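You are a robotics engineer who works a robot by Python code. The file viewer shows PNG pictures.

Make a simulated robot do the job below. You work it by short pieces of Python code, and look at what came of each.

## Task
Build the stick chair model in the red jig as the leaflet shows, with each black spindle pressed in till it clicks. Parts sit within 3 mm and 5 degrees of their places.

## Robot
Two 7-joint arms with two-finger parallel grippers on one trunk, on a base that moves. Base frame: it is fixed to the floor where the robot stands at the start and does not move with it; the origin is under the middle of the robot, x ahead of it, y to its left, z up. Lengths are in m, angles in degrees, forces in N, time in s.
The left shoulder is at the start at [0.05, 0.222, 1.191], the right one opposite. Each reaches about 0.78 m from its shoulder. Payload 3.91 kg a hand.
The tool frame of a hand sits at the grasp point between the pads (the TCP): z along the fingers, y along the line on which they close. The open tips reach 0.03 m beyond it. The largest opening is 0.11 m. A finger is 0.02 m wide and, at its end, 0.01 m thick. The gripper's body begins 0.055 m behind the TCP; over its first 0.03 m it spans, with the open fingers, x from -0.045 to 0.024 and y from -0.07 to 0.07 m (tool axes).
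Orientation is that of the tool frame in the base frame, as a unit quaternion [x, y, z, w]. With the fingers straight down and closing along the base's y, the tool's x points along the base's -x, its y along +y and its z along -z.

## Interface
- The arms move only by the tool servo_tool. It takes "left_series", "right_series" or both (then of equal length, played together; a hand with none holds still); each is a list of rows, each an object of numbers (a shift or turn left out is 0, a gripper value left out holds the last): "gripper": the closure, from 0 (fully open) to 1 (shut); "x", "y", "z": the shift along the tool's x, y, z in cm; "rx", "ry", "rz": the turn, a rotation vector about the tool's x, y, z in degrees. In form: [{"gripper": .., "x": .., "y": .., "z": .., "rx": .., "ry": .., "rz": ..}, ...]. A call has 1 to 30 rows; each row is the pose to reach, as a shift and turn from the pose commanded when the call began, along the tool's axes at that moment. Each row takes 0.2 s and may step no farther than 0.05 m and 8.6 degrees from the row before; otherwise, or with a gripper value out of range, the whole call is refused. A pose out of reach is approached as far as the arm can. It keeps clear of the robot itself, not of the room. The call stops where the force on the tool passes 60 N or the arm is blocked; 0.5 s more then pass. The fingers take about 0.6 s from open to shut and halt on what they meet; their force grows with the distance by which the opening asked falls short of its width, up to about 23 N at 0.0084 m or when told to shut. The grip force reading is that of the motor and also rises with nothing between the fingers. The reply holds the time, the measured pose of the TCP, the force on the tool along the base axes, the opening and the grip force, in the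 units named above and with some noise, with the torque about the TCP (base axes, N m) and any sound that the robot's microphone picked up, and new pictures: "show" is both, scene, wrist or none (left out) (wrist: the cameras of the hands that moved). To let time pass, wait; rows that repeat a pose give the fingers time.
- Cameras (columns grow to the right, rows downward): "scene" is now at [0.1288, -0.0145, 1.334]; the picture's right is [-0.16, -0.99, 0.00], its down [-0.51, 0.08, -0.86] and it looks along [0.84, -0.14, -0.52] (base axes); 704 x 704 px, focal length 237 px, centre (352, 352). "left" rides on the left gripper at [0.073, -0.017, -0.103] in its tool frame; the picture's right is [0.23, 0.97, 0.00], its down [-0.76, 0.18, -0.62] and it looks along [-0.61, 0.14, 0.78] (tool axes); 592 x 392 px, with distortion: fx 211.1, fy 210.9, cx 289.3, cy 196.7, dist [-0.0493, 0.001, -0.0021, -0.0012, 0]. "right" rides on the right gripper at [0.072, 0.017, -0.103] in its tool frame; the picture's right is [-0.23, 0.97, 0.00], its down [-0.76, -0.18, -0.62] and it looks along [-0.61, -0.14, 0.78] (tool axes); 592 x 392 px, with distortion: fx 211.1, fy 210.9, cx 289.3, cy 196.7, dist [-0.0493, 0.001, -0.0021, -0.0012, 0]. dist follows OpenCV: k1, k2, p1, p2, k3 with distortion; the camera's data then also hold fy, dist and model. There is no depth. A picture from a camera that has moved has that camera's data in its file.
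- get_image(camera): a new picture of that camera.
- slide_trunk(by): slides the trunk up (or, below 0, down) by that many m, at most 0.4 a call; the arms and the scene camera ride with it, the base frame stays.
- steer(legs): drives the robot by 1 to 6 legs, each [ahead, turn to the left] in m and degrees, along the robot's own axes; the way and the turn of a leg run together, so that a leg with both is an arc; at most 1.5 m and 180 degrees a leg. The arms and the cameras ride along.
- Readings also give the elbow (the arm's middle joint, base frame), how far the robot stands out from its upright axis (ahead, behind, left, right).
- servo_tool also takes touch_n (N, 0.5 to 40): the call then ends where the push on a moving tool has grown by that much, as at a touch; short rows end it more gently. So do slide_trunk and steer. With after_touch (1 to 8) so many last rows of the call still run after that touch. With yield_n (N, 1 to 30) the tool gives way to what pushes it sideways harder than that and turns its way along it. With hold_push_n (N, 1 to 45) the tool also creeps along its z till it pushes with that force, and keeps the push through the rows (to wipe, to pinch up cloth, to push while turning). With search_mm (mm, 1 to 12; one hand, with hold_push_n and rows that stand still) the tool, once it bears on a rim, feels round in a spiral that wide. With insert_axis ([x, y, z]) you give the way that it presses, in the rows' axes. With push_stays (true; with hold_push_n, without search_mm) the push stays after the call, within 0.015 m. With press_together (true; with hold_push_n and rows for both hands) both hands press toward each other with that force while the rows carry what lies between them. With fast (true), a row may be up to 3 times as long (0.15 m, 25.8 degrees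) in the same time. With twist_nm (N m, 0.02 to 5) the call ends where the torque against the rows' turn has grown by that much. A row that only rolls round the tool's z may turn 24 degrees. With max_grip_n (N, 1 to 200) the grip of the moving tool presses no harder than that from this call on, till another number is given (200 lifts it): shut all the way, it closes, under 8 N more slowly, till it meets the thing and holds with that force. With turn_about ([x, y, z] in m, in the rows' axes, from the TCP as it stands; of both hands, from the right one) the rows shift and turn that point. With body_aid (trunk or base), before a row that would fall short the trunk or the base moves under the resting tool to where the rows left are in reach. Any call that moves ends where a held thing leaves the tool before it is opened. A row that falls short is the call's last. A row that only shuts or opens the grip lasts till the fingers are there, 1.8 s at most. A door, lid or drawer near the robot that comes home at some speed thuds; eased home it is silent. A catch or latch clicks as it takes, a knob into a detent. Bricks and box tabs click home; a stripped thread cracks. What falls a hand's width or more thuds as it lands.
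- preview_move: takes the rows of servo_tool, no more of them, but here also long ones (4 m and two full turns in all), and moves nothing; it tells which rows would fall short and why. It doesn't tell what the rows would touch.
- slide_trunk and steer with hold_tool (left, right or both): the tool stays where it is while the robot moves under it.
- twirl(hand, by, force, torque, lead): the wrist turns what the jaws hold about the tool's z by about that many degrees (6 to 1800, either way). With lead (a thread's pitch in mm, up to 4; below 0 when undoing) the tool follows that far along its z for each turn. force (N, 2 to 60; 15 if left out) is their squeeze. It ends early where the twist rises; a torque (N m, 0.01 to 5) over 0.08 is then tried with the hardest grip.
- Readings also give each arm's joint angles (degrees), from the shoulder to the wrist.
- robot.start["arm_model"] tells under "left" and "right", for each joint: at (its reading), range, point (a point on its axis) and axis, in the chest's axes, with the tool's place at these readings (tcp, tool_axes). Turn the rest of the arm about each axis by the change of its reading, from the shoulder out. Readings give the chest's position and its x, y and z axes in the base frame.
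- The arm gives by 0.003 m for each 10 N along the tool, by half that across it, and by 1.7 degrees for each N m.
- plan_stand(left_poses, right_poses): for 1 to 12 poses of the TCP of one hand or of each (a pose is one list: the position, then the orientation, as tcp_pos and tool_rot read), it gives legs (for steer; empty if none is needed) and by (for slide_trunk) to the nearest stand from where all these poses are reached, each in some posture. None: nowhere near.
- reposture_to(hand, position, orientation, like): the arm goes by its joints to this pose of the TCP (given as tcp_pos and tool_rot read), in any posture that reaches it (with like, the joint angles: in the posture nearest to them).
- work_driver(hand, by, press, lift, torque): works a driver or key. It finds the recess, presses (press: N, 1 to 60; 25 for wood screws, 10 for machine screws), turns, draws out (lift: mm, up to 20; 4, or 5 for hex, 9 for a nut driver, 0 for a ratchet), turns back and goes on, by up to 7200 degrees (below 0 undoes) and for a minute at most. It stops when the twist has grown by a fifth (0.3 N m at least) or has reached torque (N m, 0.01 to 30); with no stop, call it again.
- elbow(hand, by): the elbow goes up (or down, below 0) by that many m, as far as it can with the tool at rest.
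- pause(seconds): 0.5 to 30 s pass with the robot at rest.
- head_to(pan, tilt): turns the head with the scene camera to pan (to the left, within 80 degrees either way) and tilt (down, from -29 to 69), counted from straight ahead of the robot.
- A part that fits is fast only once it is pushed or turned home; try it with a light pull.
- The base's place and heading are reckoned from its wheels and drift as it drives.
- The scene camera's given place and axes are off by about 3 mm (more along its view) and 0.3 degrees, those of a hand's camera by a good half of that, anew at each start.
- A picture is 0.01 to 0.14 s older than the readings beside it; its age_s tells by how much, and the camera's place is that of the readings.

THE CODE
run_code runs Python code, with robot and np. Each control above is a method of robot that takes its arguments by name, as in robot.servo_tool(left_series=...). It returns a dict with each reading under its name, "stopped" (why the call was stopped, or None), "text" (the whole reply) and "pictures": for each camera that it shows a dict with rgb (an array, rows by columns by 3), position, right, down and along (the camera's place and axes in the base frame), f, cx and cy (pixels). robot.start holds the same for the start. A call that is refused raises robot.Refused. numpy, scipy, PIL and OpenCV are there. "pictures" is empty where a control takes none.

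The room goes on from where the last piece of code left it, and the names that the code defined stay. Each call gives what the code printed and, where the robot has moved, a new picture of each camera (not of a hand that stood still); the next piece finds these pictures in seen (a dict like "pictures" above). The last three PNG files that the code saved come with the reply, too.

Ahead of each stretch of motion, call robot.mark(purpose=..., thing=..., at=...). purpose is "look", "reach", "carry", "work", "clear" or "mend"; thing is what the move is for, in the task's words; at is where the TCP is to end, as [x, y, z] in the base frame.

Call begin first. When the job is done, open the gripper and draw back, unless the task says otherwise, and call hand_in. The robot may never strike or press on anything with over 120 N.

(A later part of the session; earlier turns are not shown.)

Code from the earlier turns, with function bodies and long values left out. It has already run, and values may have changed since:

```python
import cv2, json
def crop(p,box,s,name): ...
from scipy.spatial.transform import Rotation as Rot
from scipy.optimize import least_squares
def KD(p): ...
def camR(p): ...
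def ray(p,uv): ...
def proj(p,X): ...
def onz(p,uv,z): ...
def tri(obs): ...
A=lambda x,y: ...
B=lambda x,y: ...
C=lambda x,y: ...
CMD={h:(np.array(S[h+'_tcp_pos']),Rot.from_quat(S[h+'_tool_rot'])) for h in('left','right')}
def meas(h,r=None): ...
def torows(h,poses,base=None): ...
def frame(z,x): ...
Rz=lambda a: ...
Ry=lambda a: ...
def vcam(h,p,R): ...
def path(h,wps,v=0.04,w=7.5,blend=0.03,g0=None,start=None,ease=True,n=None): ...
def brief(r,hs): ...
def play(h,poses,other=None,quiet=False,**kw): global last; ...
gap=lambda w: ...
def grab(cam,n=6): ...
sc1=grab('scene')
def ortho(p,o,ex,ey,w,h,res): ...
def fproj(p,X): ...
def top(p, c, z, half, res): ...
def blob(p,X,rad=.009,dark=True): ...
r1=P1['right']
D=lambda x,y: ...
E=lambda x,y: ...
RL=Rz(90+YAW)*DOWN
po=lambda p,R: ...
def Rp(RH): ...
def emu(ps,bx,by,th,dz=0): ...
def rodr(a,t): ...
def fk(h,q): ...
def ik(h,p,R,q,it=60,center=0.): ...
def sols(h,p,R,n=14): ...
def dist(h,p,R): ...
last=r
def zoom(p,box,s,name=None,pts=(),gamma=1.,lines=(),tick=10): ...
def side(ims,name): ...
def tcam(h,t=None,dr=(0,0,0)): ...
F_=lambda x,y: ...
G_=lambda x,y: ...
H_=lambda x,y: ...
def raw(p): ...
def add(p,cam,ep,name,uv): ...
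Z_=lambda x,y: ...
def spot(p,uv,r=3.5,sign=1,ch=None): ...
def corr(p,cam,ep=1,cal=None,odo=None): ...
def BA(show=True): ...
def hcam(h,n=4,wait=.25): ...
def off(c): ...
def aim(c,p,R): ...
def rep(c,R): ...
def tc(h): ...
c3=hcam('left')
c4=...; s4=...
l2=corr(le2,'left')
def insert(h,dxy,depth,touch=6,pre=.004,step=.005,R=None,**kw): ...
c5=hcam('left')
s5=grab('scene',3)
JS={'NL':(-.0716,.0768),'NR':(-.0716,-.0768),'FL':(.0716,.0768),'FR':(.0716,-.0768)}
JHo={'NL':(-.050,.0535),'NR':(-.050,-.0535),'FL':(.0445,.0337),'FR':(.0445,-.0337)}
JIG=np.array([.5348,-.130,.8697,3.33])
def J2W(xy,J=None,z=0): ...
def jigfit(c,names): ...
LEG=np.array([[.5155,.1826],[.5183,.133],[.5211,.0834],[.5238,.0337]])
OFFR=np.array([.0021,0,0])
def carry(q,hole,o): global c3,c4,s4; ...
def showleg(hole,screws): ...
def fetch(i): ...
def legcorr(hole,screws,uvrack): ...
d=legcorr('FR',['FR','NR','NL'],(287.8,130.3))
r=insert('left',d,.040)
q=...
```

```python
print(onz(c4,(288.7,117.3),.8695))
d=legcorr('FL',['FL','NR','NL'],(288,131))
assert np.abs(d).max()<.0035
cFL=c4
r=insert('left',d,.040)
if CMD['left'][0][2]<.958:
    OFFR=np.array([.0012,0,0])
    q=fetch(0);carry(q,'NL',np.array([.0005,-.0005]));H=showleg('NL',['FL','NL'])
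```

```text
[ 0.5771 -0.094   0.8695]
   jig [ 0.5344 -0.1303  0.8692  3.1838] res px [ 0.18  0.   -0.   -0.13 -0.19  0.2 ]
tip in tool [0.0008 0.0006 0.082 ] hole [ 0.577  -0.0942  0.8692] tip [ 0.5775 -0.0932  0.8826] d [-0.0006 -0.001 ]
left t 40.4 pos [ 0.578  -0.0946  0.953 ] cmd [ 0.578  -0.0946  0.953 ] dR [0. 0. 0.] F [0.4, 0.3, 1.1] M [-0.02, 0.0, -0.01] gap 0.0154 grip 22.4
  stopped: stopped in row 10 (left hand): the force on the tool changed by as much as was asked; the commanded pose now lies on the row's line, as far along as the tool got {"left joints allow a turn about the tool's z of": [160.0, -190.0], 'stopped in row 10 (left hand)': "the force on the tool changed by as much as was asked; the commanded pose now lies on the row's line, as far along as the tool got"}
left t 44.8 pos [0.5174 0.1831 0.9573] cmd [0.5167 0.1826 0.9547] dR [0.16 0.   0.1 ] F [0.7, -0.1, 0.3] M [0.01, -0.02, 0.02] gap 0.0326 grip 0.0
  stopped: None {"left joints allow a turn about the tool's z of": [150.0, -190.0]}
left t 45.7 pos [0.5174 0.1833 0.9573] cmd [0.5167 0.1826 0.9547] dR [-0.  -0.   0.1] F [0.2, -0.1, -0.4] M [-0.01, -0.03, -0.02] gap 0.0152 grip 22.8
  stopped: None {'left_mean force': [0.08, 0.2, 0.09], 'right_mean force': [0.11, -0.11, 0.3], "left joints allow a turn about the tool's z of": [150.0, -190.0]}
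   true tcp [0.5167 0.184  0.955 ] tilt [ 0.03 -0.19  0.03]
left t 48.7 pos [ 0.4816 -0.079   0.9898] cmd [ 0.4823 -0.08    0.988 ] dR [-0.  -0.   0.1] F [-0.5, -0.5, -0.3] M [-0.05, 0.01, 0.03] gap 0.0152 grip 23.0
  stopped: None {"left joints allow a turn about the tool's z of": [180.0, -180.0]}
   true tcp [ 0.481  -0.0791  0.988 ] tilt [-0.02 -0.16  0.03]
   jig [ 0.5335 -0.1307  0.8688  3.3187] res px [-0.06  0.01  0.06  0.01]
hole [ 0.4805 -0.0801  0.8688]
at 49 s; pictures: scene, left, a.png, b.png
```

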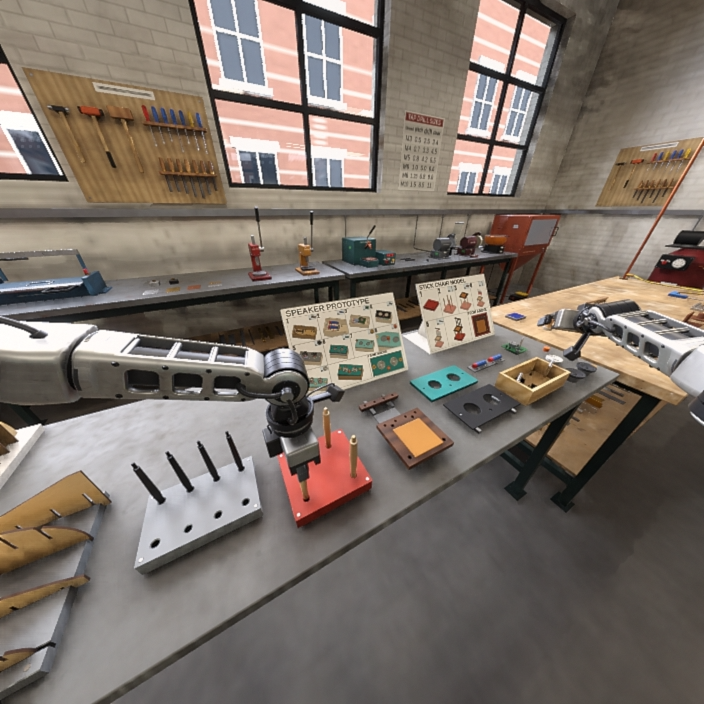

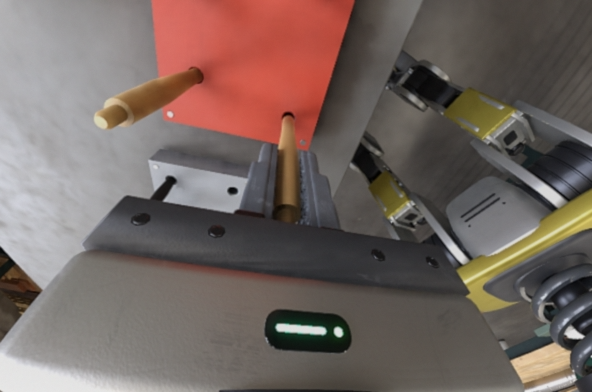

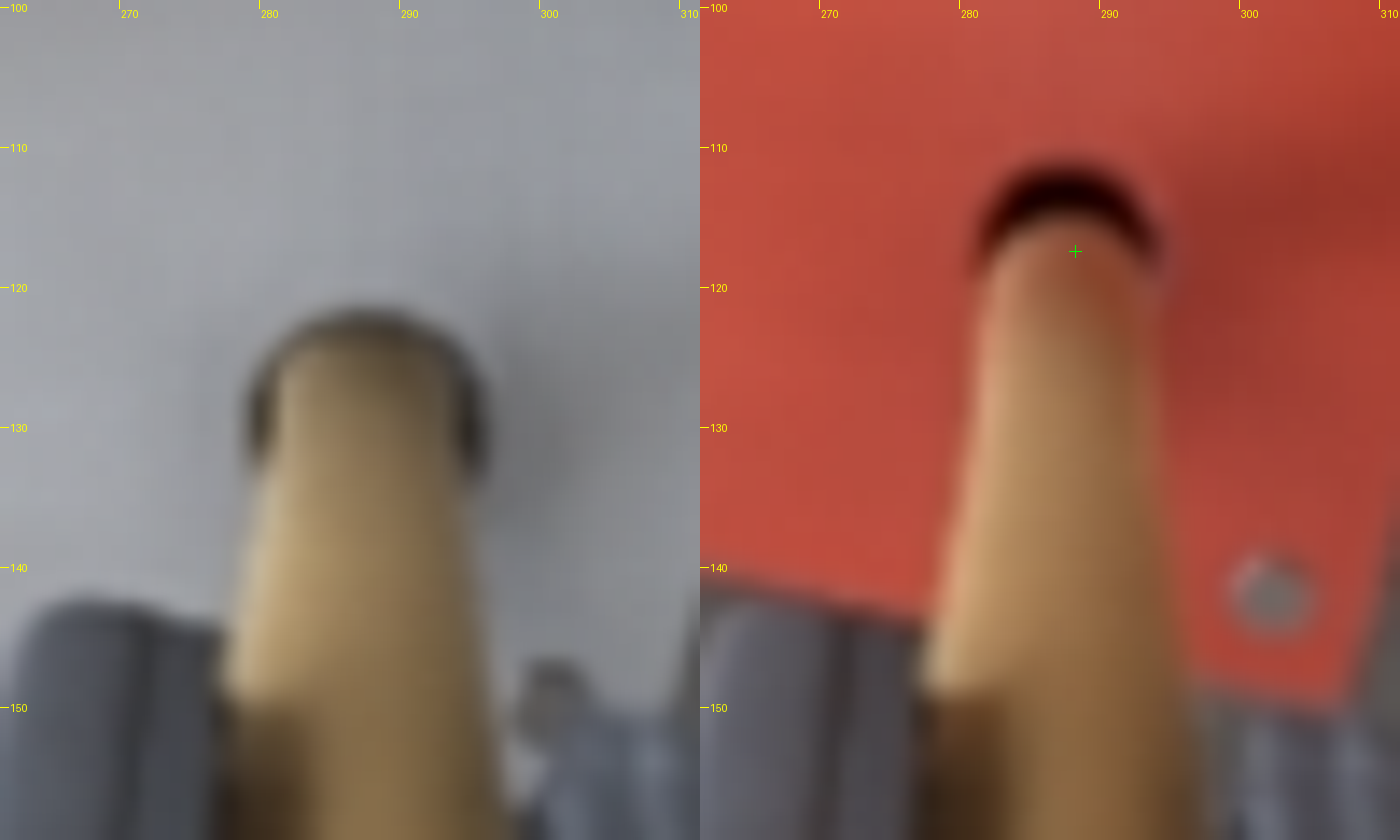

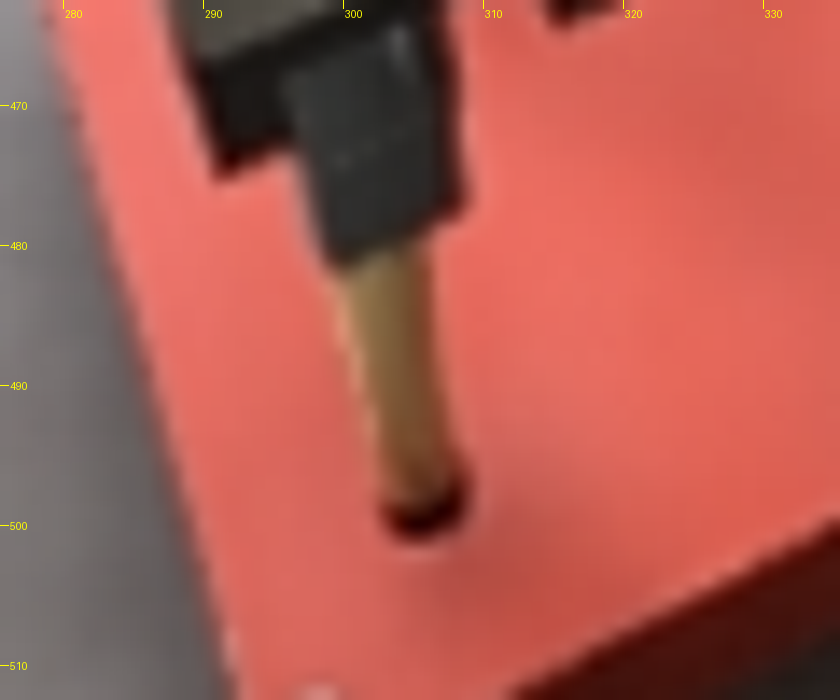

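```python
d=legcorr('NL',['FL','NL'],(287.7,130.2))
assert np.abs(d).max()<.0035
cNL=c4
r=insert('left',d,.040)
SPN=np.array([[.5924,.1872],[.5952,.1375],[.598,.0878],[.6008,.0382]])
if CMD['left'][0][2]<.96:
    p=CMD['left'][0];q=np.r_[SPN[3],1.042]+OFFR
    robot.mark(purpose='clear',thing='leg',at=p.tolist())
    play('left',[(p,CMD['left'][1],gap(.032))],quiet=True)
    robot.mark(purpose='reach',thing='black spindle',at=[q[0],q[1],.95])
    r=play('left',path('left',[(np.r_[p[:2],1.065],RL,None),(np.r_[q[:2],1.065],RL,None),(q,RL,gap(.028))],v=[.028,.04,.02],blend=.022))
    c6=hcam('left');rep(c6,RL);s6=corr(grab('scene',6),'scene')
    zoom(c6,(200,0,460,230),5.5,'a.png',fproj(c6,np.array([np.r_[l,z] for l in SPN for z in(.9945,.8715)])),tick=20)
    zoom(s6,(270,395,380,525),10,'b.png',fproj(s6,np.array([J2W(x,z=.126) for x in JHo.values()])))
    zoom(s6,(350,385,470,485),11,'c.png')
```

```text
jig [ 0.5335 -0.1307  0.8688  3.3187] res px [-0.06  0.01  0.06  0.01]
tip in tool [0.0009 0.0002 0.0835] hole [ 0.4805 -0.0801  0.8688] tip [ 0.4811 -0.08    0.883 ] d [-0.0005 -0.0001]
left t 51.3 pos [ 0.4816 -0.0787  0.9568] cmd [ 0.4816 -0.0787  0.9568] dR [0. 0. 0.] F [-1.0, 0.9, 0.5] M [0.01, 0.0, -0.01] gap 0.0152 grip 22.9
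  stopped: stopped in row 10 (left hand): the force on the tool changed by as much as was asked; the commanded pose now lies on the row's line, as far along as the tool got {"left joints allow a turn about the tool's z of": [180.0, -160.0], 'stopped in row 10 (left hand)': "the force on the tool changed by as much as was asked; the commanded pose now lies on the row's line, as far along as the tool got"}
left t 54.4 pos [0.6031 0.0375 1.0411] cmd [0.602  0.0382 1.042 ] dR [ 0.49 -0.15  0.02] F [0.2, -0.4, -1.0] M [0.0, -0.02, 0.01] gap 0.0293 grip 0.0
  stopped: None {"left joints allow a turn about the tool's z of": [150.0, -200.0]}
   true tcp [0.6017 0.0374 1.0416] tilt [ 0.23 -0.21 -0.06]
at 54 s; pictures: scene, left, a.png, b.png, c.png
```

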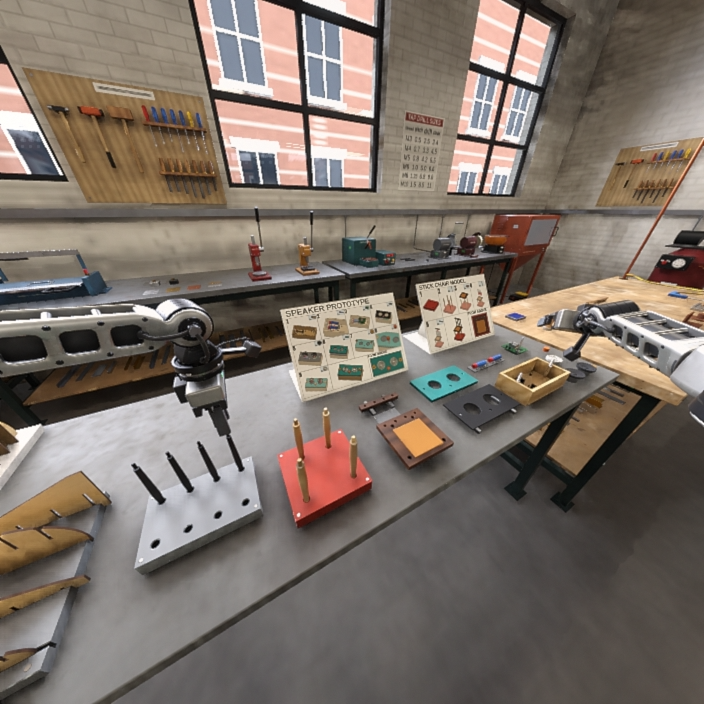

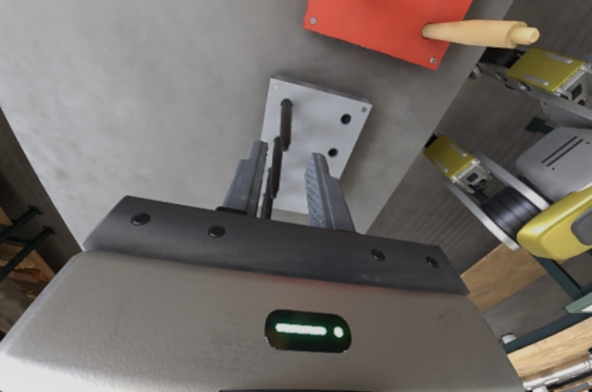

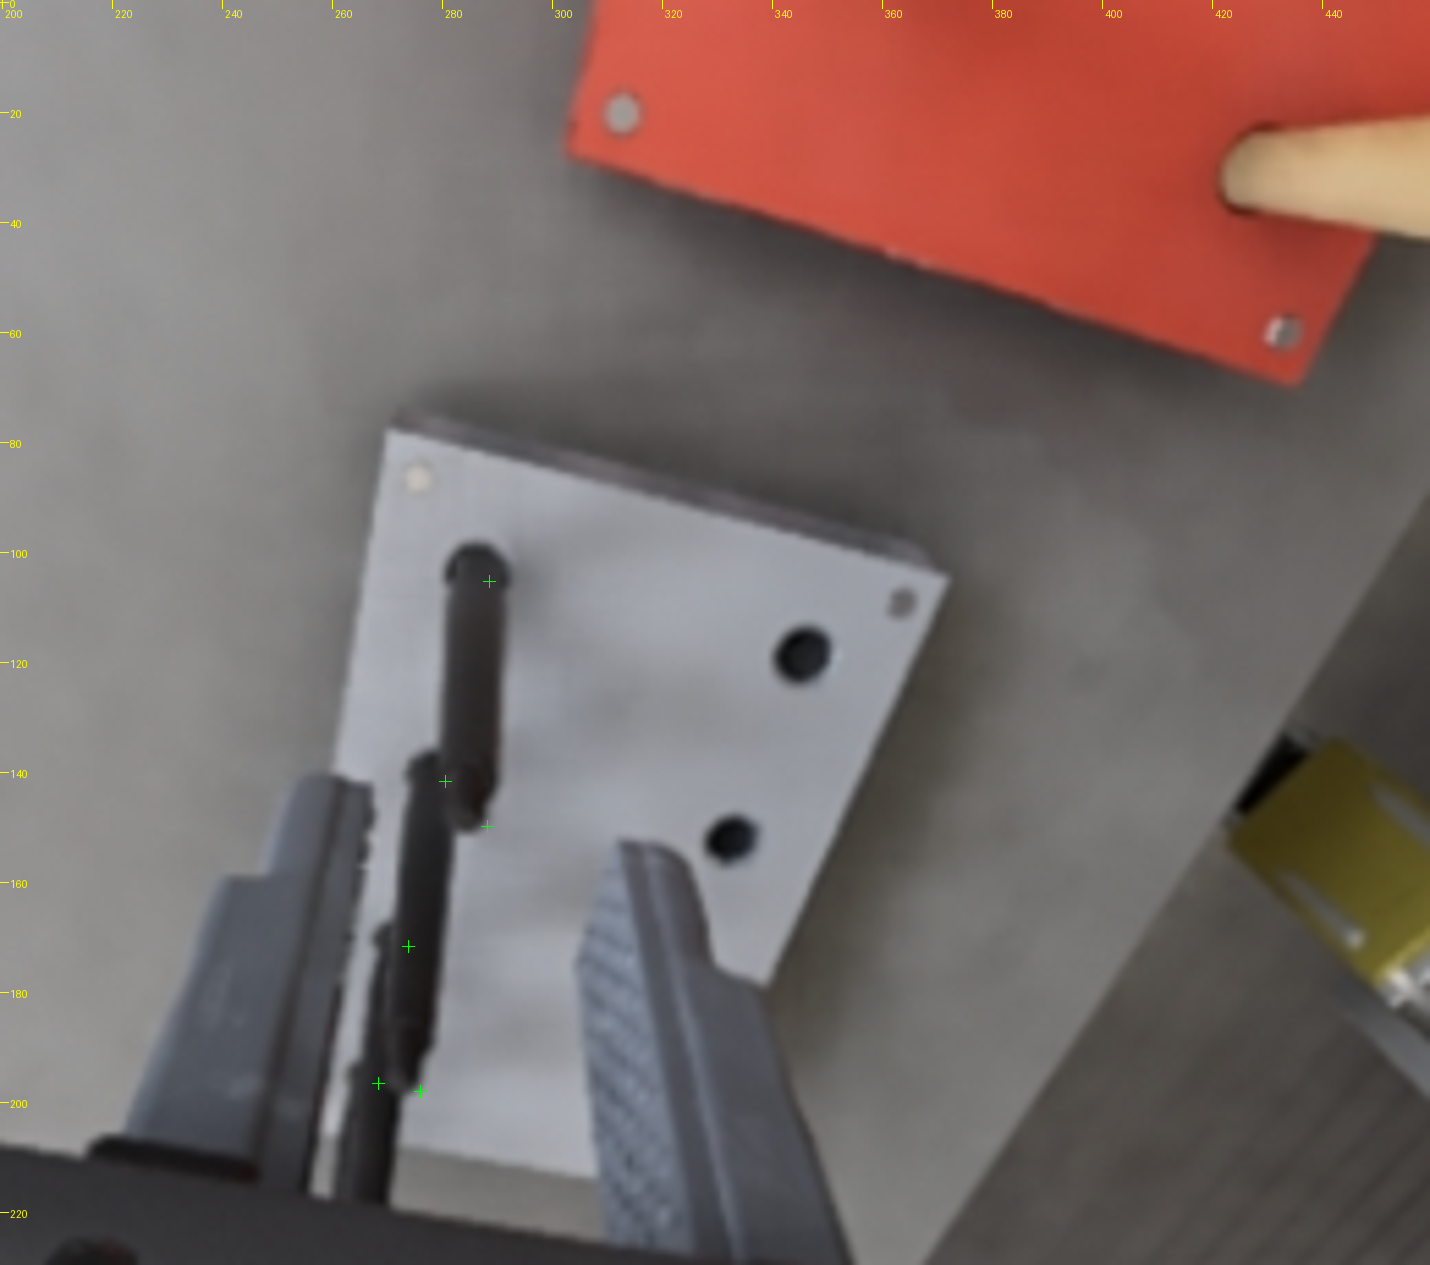

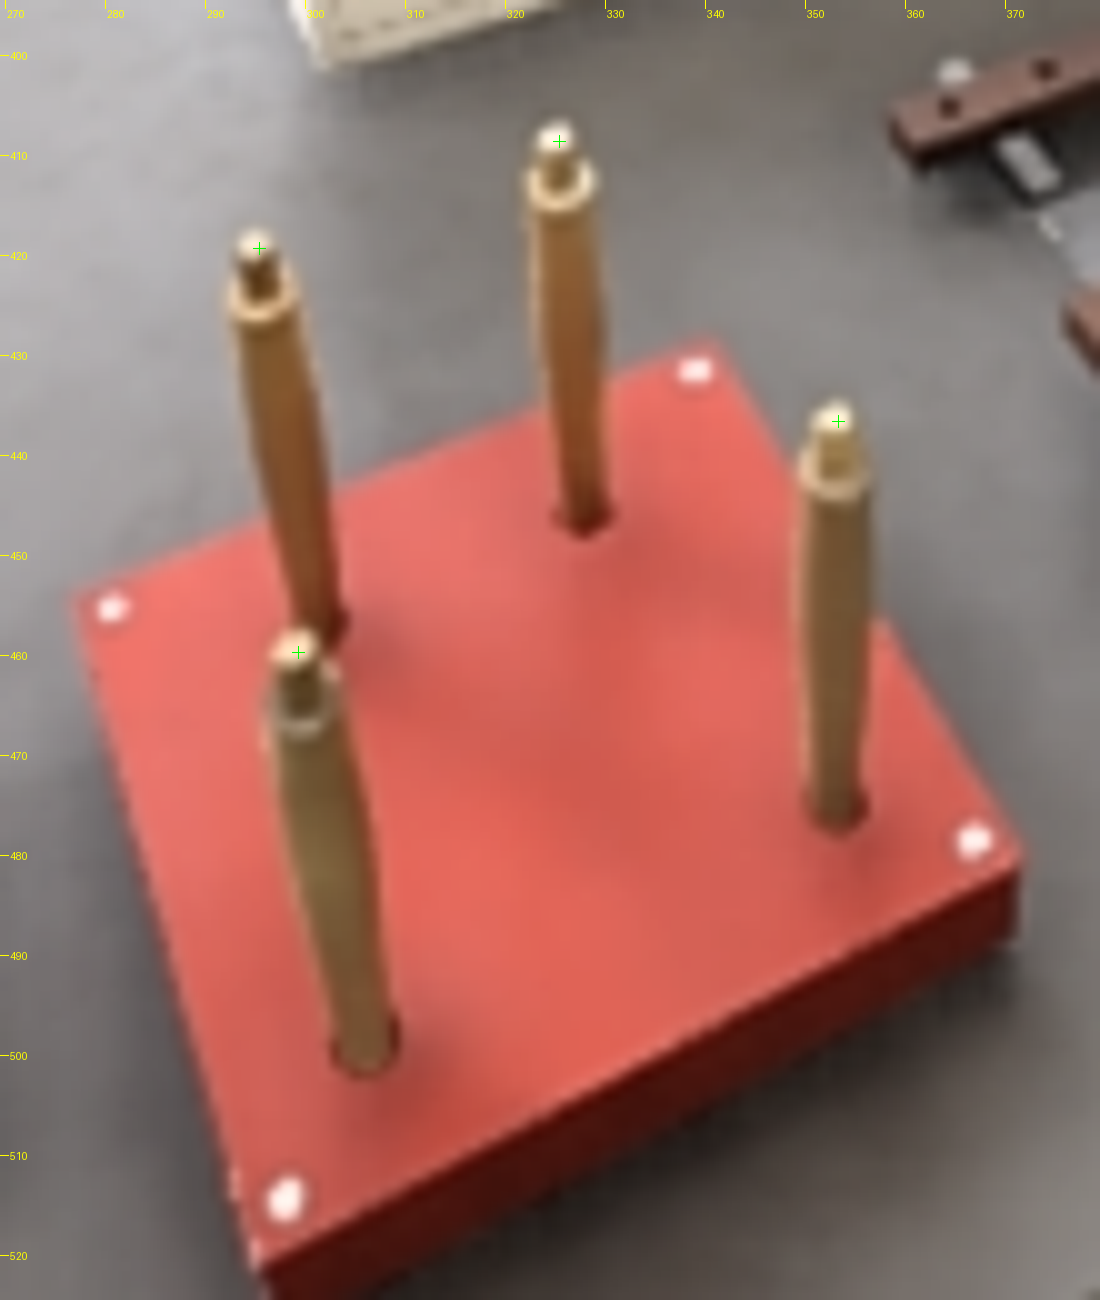

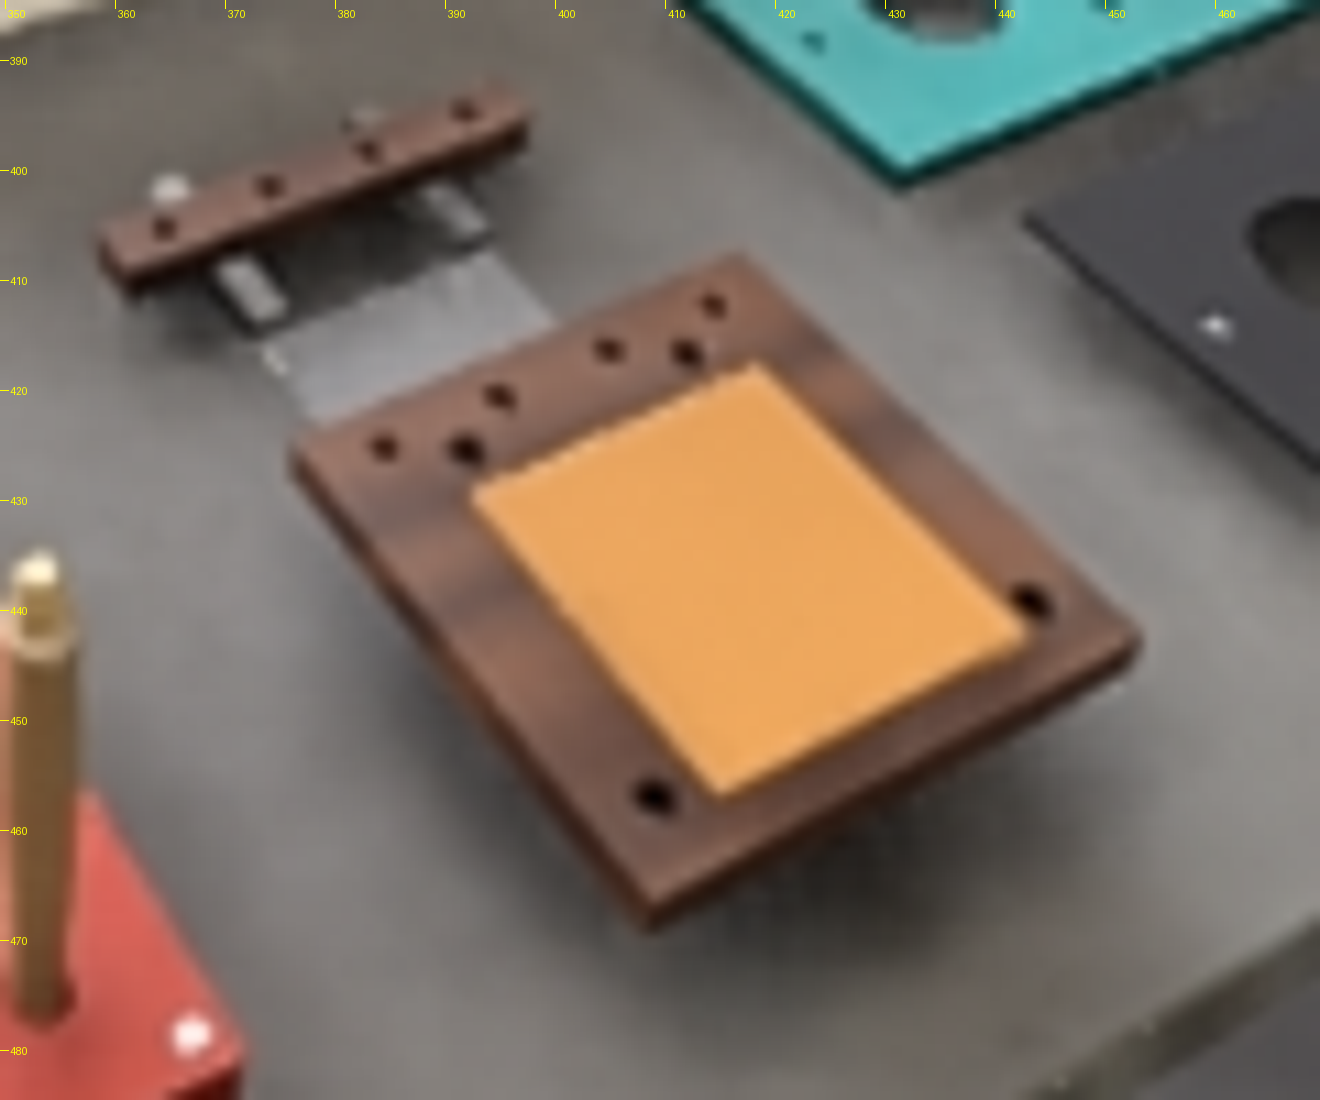

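```python
K_=lambda x,y:(350+x/11-.5,385+y/11-.5)
seatuv={'hNL':(655,797),'hNR':(1030,601),'hFL':(466,450),'hFR':(687,353),'s0':(384,447),'s1':(499,397),'s2':(609,350),'s3':(712,305)}
l2uv={'hNL':(148,184),'hFL':(208,369),'hFR':(111,385),'s0':(243,384),'s1':(194,391),'s2':(145,398),'s3':(98,405)}
r1uv={'hNR':(386,194),'hFR':(601,429),'hFL':(774,344),'s0':(830,348),'s1':(740,391),'s2':(655,432),'s3':(576,469)}
s1uv={'hNL':(625,735),'hNR':(1055,655),'hFR':(715,381),'hFL':(470,421),'s0':(389,405),'s1':(511,384),'s2':(631,363),'s3':(751,346)}
r1c=corr(r1,'right',0);s1c=corr(sc1,'scene',0)
SP={}
for n in seatuv:
    o=[(s6,spot(s6,K_(*seatuv[n]),3,-1,[1,0,0])),(s1c,E(*s1uv[n]))]
    if n in l2uv:o.append((l2,G_(*l2uv[n])))
    a=tri(o)[0]
    if n in r1uv:o.append((r1c,D(*r1uv[n])))
    SP[n],e=tri(o);print(n,a,SP[n],np.abs(e).max(),onz(s6,o[0][1],.881))
for n,uv in[('cNL',(650,903)),('cNR',(1143,634)),('cFR',(738,250)),('cFL',(292,448)),('kNL',(720,795)),('kNR',(1028,633)),('kFL',(468,492)),('kFR',(755,362))]: print(n,onz(s6,K_(*uv),.881))
X=onz(s6,K_(650,903),.881);print('thick px',[ (fproj(s6,X-[0,0,t])[0]+.5-[350,385])*11 for t in(.008,.01,.012)])
print('table edge',[onz(s6,uv,.845) for uv in[K_(1030,1098),K_(1318,917)]])
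for n,a,d_ in[('r0',(165,227),(890,541)),('r1',(270,187),(820,569)),('r2',(369,150),(753,596)),('r3',(464,111),(688,621))]: print(n,tri([(s6,K_(*a)),(r1c,D(*d_))]))
print(last['right_joint angles'],last['chest position'])
```

```text
hNL [ 0.4651 -0.3172  0.8864] [ 0.4651 -0.3172  0.8864] 0.2 [ 0.4679 -0.3199  0.881 ]
hNR [ 0.4723 -0.4252  0.8839] [ 0.4735 -0.4278  0.8816] 1.4 [ 0.4738 -0.4275  0.881 ]
hFL [ 0.5591 -0.3303  0.8871] [ 0.562  -0.3345  0.882 ] 1.8 [ 0.5634 -0.3339  0.881 ]
hFR [ 0.5645 -0.3987  0.8853] [ 0.5663 -0.402   0.882 ] 1.6 [ 0.5673 -0.4012  0.881 ]
s0 [ 0.5693 -0.3141  0.8853] [ 0.5716 -0.3173  0.8811] 1.5 [ 0.5725 -0.3162  0.881 ]
s1 [ 0.5717 -0.348   0.885 ] [ 0.5736 -0.351   0.8814] 1.5 [ 0.5748 -0.3506  0.881 ]
s2 [ 0.5736 -0.3812  0.8855] [ 0.5755 -0.3846  0.882 ] 1.6 [ 0.5769 -0.3842  0.881 ]
s3 [ 0.576  -0.4156  0.8845] [ 0.5772 -0.4182  0.882 ] 1.4 [ 0.5786 -0.4176  0.881 ]
cNL [ 0.4487 -0.3045  0.881 ]
cNR [ 0.4573 -0.4441  0.881 ]
cFR [ 0.5923 -0.4356  0.881 ]
cFL [ 0.5817 -0.2957  0.881 ]
kNL [ 0.4629 -0.3326  0.881 ]
kNR [ 0.468  -0.4207  0.881 ]
kFL [ 0.553  -0.3273  0.881 ]
kFR [ 0.5586 -0.4152  0.881 ]
thick px [array([645.0615, 926.6549]), array([643.8389, 932.5112]), array([642.621 , 938.3448])]
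table edge [array([ 0.3993, -0.3679,  0.845 ]), array([ 0.4045, -0.4529,  0.845 ])]
r0 (array([ 0.6793, -0.3119,  0.8596]), [array([0.2, 0.4]), array([0.3, 0.7])])
r1 (array([ 0.6809, -0.3458,  0.8603]), [array([0.2, 0.4]), array([0.3, 0.7])])
r2 (array([ 0.6842, -0.38  ,  0.859 ]), [array([0.2, 0.3]), array([0.3, 0.6])])
r3 (array([ 0.6881, -0.4151,  0.8573]), [array([0.3, 0.5]), array([0.5, 0.8])])
[80.9, 56.8, -79.7, 31.7, -114.3, 26.5, -158.1] [0.0889, -0.0107, 1.2314]
at 54 s; pictures: none, as the robot has not moved
```

```python
def onplane(p,uv,n,d):
    o,v=ray(p,uv);n=np.array(n,float);return o+v*(d-o@n)/(v@n)
for uv in[(265.5,142),(250,142),(246.3,158),(237.5,158.5),(220,205),(213,207),(125,196),(440,247)]: print(uv,onplane(tc('left'),uv,[1,0,0],.01 if 200<uv[0]<300 else .024))
def tochest(p,R,r=None):
    r=r or last;C_=Rot.from_matrix(np.array(r['chest axes']).T);return C_.inv().apply(np.array(p)-r['chest position']),C_.inv()*R
def frchest(p,r=None):
    r=r or last;return np.array(r['chest axes']).T@p+r['chest position']
q0=np.array(last['right_joint angles']);print(frchest(fk('right',q0)[0]),last['right_tcp_pos'])
RS=Rz(3.45)*frame([1,0,0],[0,-1,0])
for P in[(.35,-.38,.96),(.36,-.378,.885)]:
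    q1,e,m,el=ik('right',*tochest(P,RS),[-5,60,-60,105,-90,-62,45]);print(q1,e,m,frchest(el))
    for t in np.linspace(0,1,11):
        tp,Rm,pts,_=fk('right',q0+(q1-q0)*t);print('  ',frchest(tp+Rm@[0,0,.03]).round(3),frchest(tp+Rm@[.09,.017,-.1]).round(3),frchest(pts[3]).round(3))
q=q1
for P in[(.449,-.373,.879),(.449,-.373,1.02),(.46,-.25,1.02),(.465,-.134,1.02),(.465,-.134,.99),(.42,-.137,.99)]:
    q,e,m,el=ik('right',*tochest(P,RS),q);print(q.round(),round(m),frchest(el))
```

```text
(265.5, 142) [ 0.01   -0.017   0.0294]
(250, 142) [ 0.01   -0.0267  0.0245]
(246.3, 158) [ 0.01   -0.0258  0.0034]
(237.5, 158.5) [ 0.01   -0.0303  0.0009]
(220, 205) [ 0.01   -0.0301 -0.0385]
(213, 207) [ 0.01   -0.0324 -0.0403]
(125, 196) [ 0.024  -0.0537 -0.0565]
(440, 247) [ 0.024   0.0529 -0.0567]
[ 0.5036 -0.8451  1.1023] [0.5015, -0.8466, 1.101]
[ -5.426   81.247  -58.942  121.3265 -92.9989 -56.199   55.2474] 1.5665718216852729e-06 22.67347971027732 [ 0.0086 -0.521   1.1685]
   [ 0.521 -0.865  1.088] [ 0.433 -0.734  1.069] [ 0.19  -0.514  1.207]
   [ 0.547 -0.823  1.043] [ 0.466 -0.687  1.031] [ 0.173 -0.518  1.184]
   [ 0.561 -0.773  1.001] [ 0.482 -0.635  1.009] [ 0.153 -0.52   1.166]
   [ 0.562 -0.717  0.964] [ 0.482 -0.585  1.004] [ 0.132 -0.521  1.152]
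   [ 0.553 -0.658  0.937] [ 0.466 -0.547  1.01 ] [ 0.11  -0.521  1.142]
   [ 0.535 -0.599  0.918] [ 0.439 -0.524  1.02 ] [ 0.088 -0.521  1.138]
   [ 0.509 -0.542  0.91 ] [ 0.404 -0.516  1.026] [ 0.067 -0.521  1.137]
   [ 0.479 -0.491  0.911] [ 0.367 -0.517  1.021] [ 0.048 -0.521  1.141]
   [ 0.446 -0.445  0.921] [ 0.329 -0.517  1.002] [ 0.032 -0.521  1.148]
   [ 0.412 -0.408  0.938] [ 0.292 -0.505  0.973] [ 0.019 -0.521  1.157]
   [ 0.38  -0.378  0.96 ] [ 0.256 -0.476  0.943] [ 0.009 -0.521  1.168]
[  -1.9273   67.7495  -62.9096  104.904  -101.47    -55.0113   60.5137] 1.4529698840932472e-07 39.09599812532568 [ 0.0148 -0.4991  1.102 ]
   [ 0.521 -0.865  1.088] [ 0.433 -0.734  1.069] [ 0.19  -0.514  1.207]
   [ 0.551 -0.823  1.04 ] [ 0.47  -0.686  1.029] [ 0.179 -0.515  1.183]
   [ 0.569 -0.773  0.993] [ 0.492 -0.634  1.002] [ 0.166 -0.515  1.162]
   [ 0.575 -0.716  0.95 ] [ 0.497 -0.584  0.99 ] [ 0.151 -0.514  1.144]
   [ 0.569 -0.657  0.913] [ 0.485 -0.545  0.988] [ 0.133 -0.513  1.128]
   [ 0.553 -0.597  0.884] [ 0.461 -0.521  0.989] [ 0.114 -0.511  1.116]
   [ 0.529 -0.54   0.866] [ 0.428 -0.512  0.986] [ 0.094 -0.509  1.107]
   [ 0.498 -0.488  0.858] [ 0.39  -0.513  0.971] [ 0.074 -0.506  1.101]
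   [ 0.463 -0.442  0.859] [ 0.349 -0.513  0.943] [ 0.053 -0.504  1.098]
   [ 0.427 -0.404  0.869] [ 0.307 -0.502  0.906] [ 0.034 -0.501  1.099]
   [ 0.39  -0.376  0.885] [ 0.266 -0.474  0.868] [ 0.015 -0.499  1.102]
[  9.  57. -60.  96. -99. -42.  59.] 48 [ 0.0536 -0.4794  1.0577]
[  8.  74. -48. 123. -70. -37.  38.] 21 [ 0.032  -0.5175  1.1381]
[ 12.  52. -56. 130. -54. -45.   2.] 14 [ 0.0716 -0.4695  1.0432]
[ 14.  29. -66. 126. -56. -56. -16.] 18 [ 0.1183 -0.3832  0.9736]
[ 12.  29. -67. 121. -62. -53.  -9.] 23 [ 0.1091 -0.3806  0.9709]
[  7.  34. -69. 127. -68. -56.  -8.] 17 [ 0.0763 -0.3922  0.9759]
at 54 s; pictures: none, as the robot has not moved
```

```python
CMD['right']=meas('right')
Pp=np.array([.365,-.378,.880])
q1,e,m,el=ik('right',*tochest([.37,-.42,1.0],RS),[-5,70,-60,115,-90,-62,55])
Cw=Rot.from_matrix(np.array(last['chest axes']).T)
p0=CMD['right'][0]
wps=[]
for t,P in[(.2,(.49,-.77,1.085)),(.4,(.47,-.68,1.06)),(.6,(.44,-.59,1.035)),(.8,(.40,-.49,.99)),(1,(.365,-.40,.92))]:
    wps.append((np.array(P),Cw*Rot.from_matrix(fk('right',q0+(q1-q0)*t)[1]) if t<1 else RS,gap(.11-(.11-.024)*t)))
wps.append((Pp,RS,None))
ps=path('right',wps,w=8.3,v=.04);print(len(ps))
print(robot.preview_move(right_series=torows('right',wps))['text'])
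fut=[(np.array(P),RS,None) for P in[(.449,-.373,.879),(.449,-.373,1.02),(.46,-.25,1.02),(.465,-.134,1.02),(.465,-.134,.985),(.42,-.137,.99)]]
print(robot.preview_move(right_series=torows('right',wps+fut)))
```

```text
34
right hand would fall short: row 4, 5, 6 (row 4: joint 5 at its end (1 is at the shoulder); short by 0.074 m and 195.0 degrees; another posture of the arm reaches the last pose; with body_aid the robot looks for a place from which the rows are in reach)
{'stopped': None, 'text': 'right hand would fall short: row 4, 5, 6, 7, 8, 9, 10, 11, 12 (row 4: joint 5 at its end (1 is at the shoulder); short by 0.074 m and 195.0 degrees; another posture of the arm reaches the last pose; with body_aid the robot looks for a place from which the rows are in reach)', 'right hand would fall short': 'row 4, 5, 6, 7, 8, 9, 10, 11, 12 (row 4: joint 5 at its end (1 is at the shoulder); short by 0.074 m and 195.0 degrees; another posture of the arm reaches the last pose; with body_aid the robot looks for a place from which the rows are in reach)', 'pictures': {}}
at 54 s; pictures: scene
```

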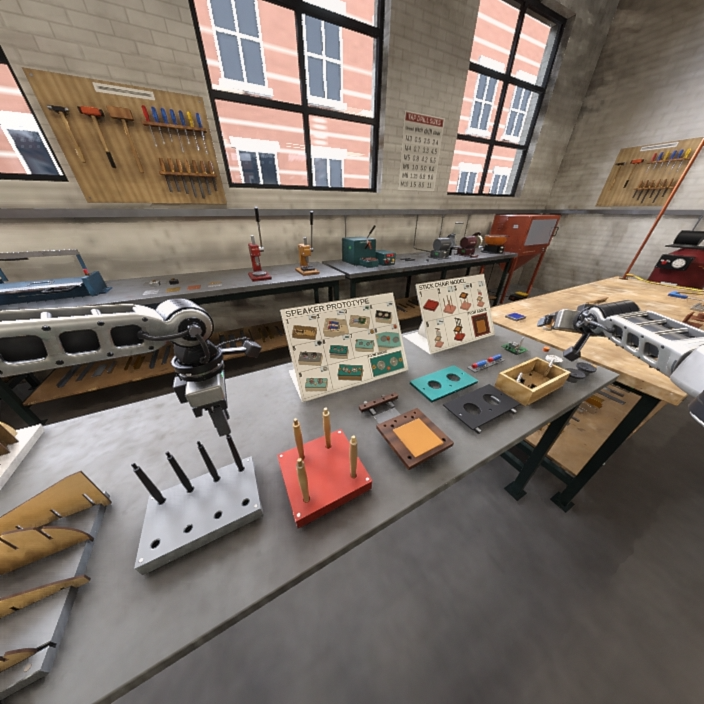

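```python
P=np.array([.39,-.42,1.03])
q1,e,m,el=ik('right',*tochest(P,RS),[-5,70,-60,120,-90,-58,50]);print(q1,e,m,frchest(el))
zs=[]
for t in np.linspace(0,1,11):
    tp,Rm,pts,_=fk('right',q0+(q1-q0)*t);z=min(frchest(tp+Rm@[0,s_*.065,.03])[2] for s_ in(1,-1));zs.append(z);print('  ',frchest(tp).round(3),round(z,3))
if min(zs)>.925 and m>8:
    robot.mark(purpose='reach',thing='seat',at=[.449,-.373,.879])
    r=robot.reposture_to(hand='right',position=P.tolist(),orientation=RS.as_quat().tolist(),like=q1.tolist());last=r;print(r['text'])
    CMD['right']=meas('right')
    print(robot.preview_move(right_series=torows('right',[(Pp,RS,None)]+fut))['text'])
```

```text
[  0.9493  92.3435 -52.2162 125.4609 -83.8607 -48.7784  61.0846] 7.122922876611265e-09 18.539101809461727 [ 0.0146 -0.5293  1.228 ]
   [ 0.504 -0.845  1.102] 1.088
   [ 0.52  -0.812  1.066] 1.028
   [ 0.526 -0.774  1.036] 0.978
   [ 0.525 -0.731  1.014] 0.944
   [ 0.517 -0.686  0.998] 0.929
   [ 0.503 -0.639  0.99 ] 0.935
   [ 0.485 -0.592  0.989] 0.958
   [ 0.464 -0.546  0.993] 0.984
   [ 0.44  -0.501  1.002] 0.964
   [ 0.415 -0.459  1.014] 0.957
   [ 0.39 -0.42  1.03] 0.965
time_s: 59.2
left_tcp_pos: [0.603, 0.0374, 1.0415]
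left_tool_rot: [0.727, -0.687, -0.001, -0.003]
left_ft_force: [-0.8, 0.0, 0.6]
left_moment: [0.0, -0.01, 0.01]
left_finger_gap: 0.0293
left_grip_force: 0.1
left_joint angles: [103.4, 37.7, -108.7, 91.9, -80.0, 79.6, -20.2]
left_elbow: [0.4706, 0.2843, 1.2828]
right_tcp_pos: [0.3895, -0.4191, 1.0297]
right_tool_rot: [-0.515, 0.486, -0.484, 0.515]
right_ft_force: [0.1, -0.1, -0.1]
right_moment: [-0.02, 0.01, -0.01]
right_finger_gap: 0.1098
right_grip_force: 0.1
right_joint angles: [12.2, 92.0, -63.1, 125.8, -83.5, -48.2, 60.5]
right_elbow: [0.0132, -0.5296, 1.2248]
trunk travel left (down, up): [-0.473, 0.01]
robot x, y, heading: [0.0854, -0.0115, -15.1]
stands out: [0.547, 0.293, 0.46, 0.582]
chest position: [0.0888, -0.0106, 1.2313]
chest axes: [[0.966, -0.2587, 0.0], [0.2587, 0.966, 0.0], [0.0, 0.0, 1.0]]
head pan, tilt: [-9.3, 31.2]
every row is in reach
at 59 s; pictures: scene, right
```

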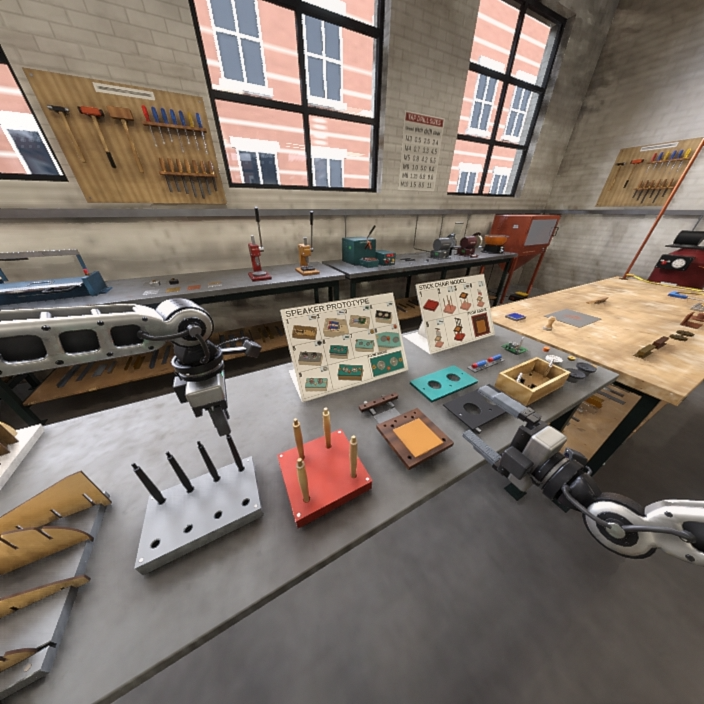

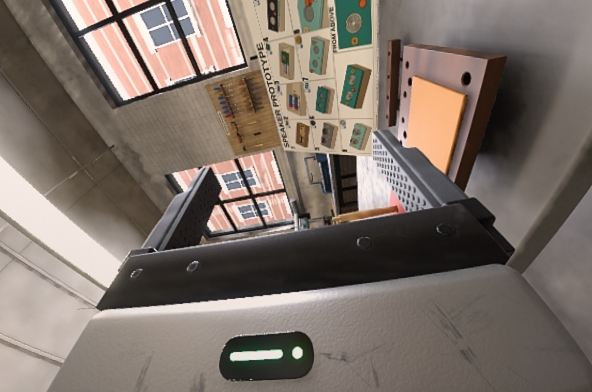

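```python
CMD['right']=(P,RS)
d0=hcam('right');rep(d0,RS)
Pp=np.array([.385,-.377,.882])
r=play('right',path('right',[((.372,-.38,.91),RS,gap(.024)),(Pp,RS,None)],v=[.025,.015],blend=.02))
d1=hcam('right');rep(d1,RS)
cn=np.array([[.448,-.3035,.882],[.4565,-.443,.882],[.591,-.435,.882]])
zoom(d1,(200,0,420,230),6,'a.png',fproj(d1,np.r_[cn,cn-[0,0,.01]]),tick=20,gamma=.8)
zoom(d0,(370,20,530,200),7,'b.png',fproj(d0,np.r_[cn,cn-[0,0,.01]]),tick=20,gamma=.8)
```

```text
true tcp [ 0.3895 -0.42    1.0293] tilt [ 0.16  0.28 -0.16]
right t 61.3 pos [ 0.3854 -0.3773  0.8829] cmd [ 0.385 -0.377  0.882] dR [-0.29  0.05 -0.07] F [0.0, -1.1, -0.2] M [0.03, 0.01, 0.02] gap 0.0237 grip 0.0
  stopped: None {"right joints allow a turn about the tool's z of": [110.0, -230.0]}
   true tcp [ 0.3852 -0.3776  0.8813] tilt [-0.13  0.14 -0.17]
at 61 s; pictures: scene, right, a.png, b.png
```

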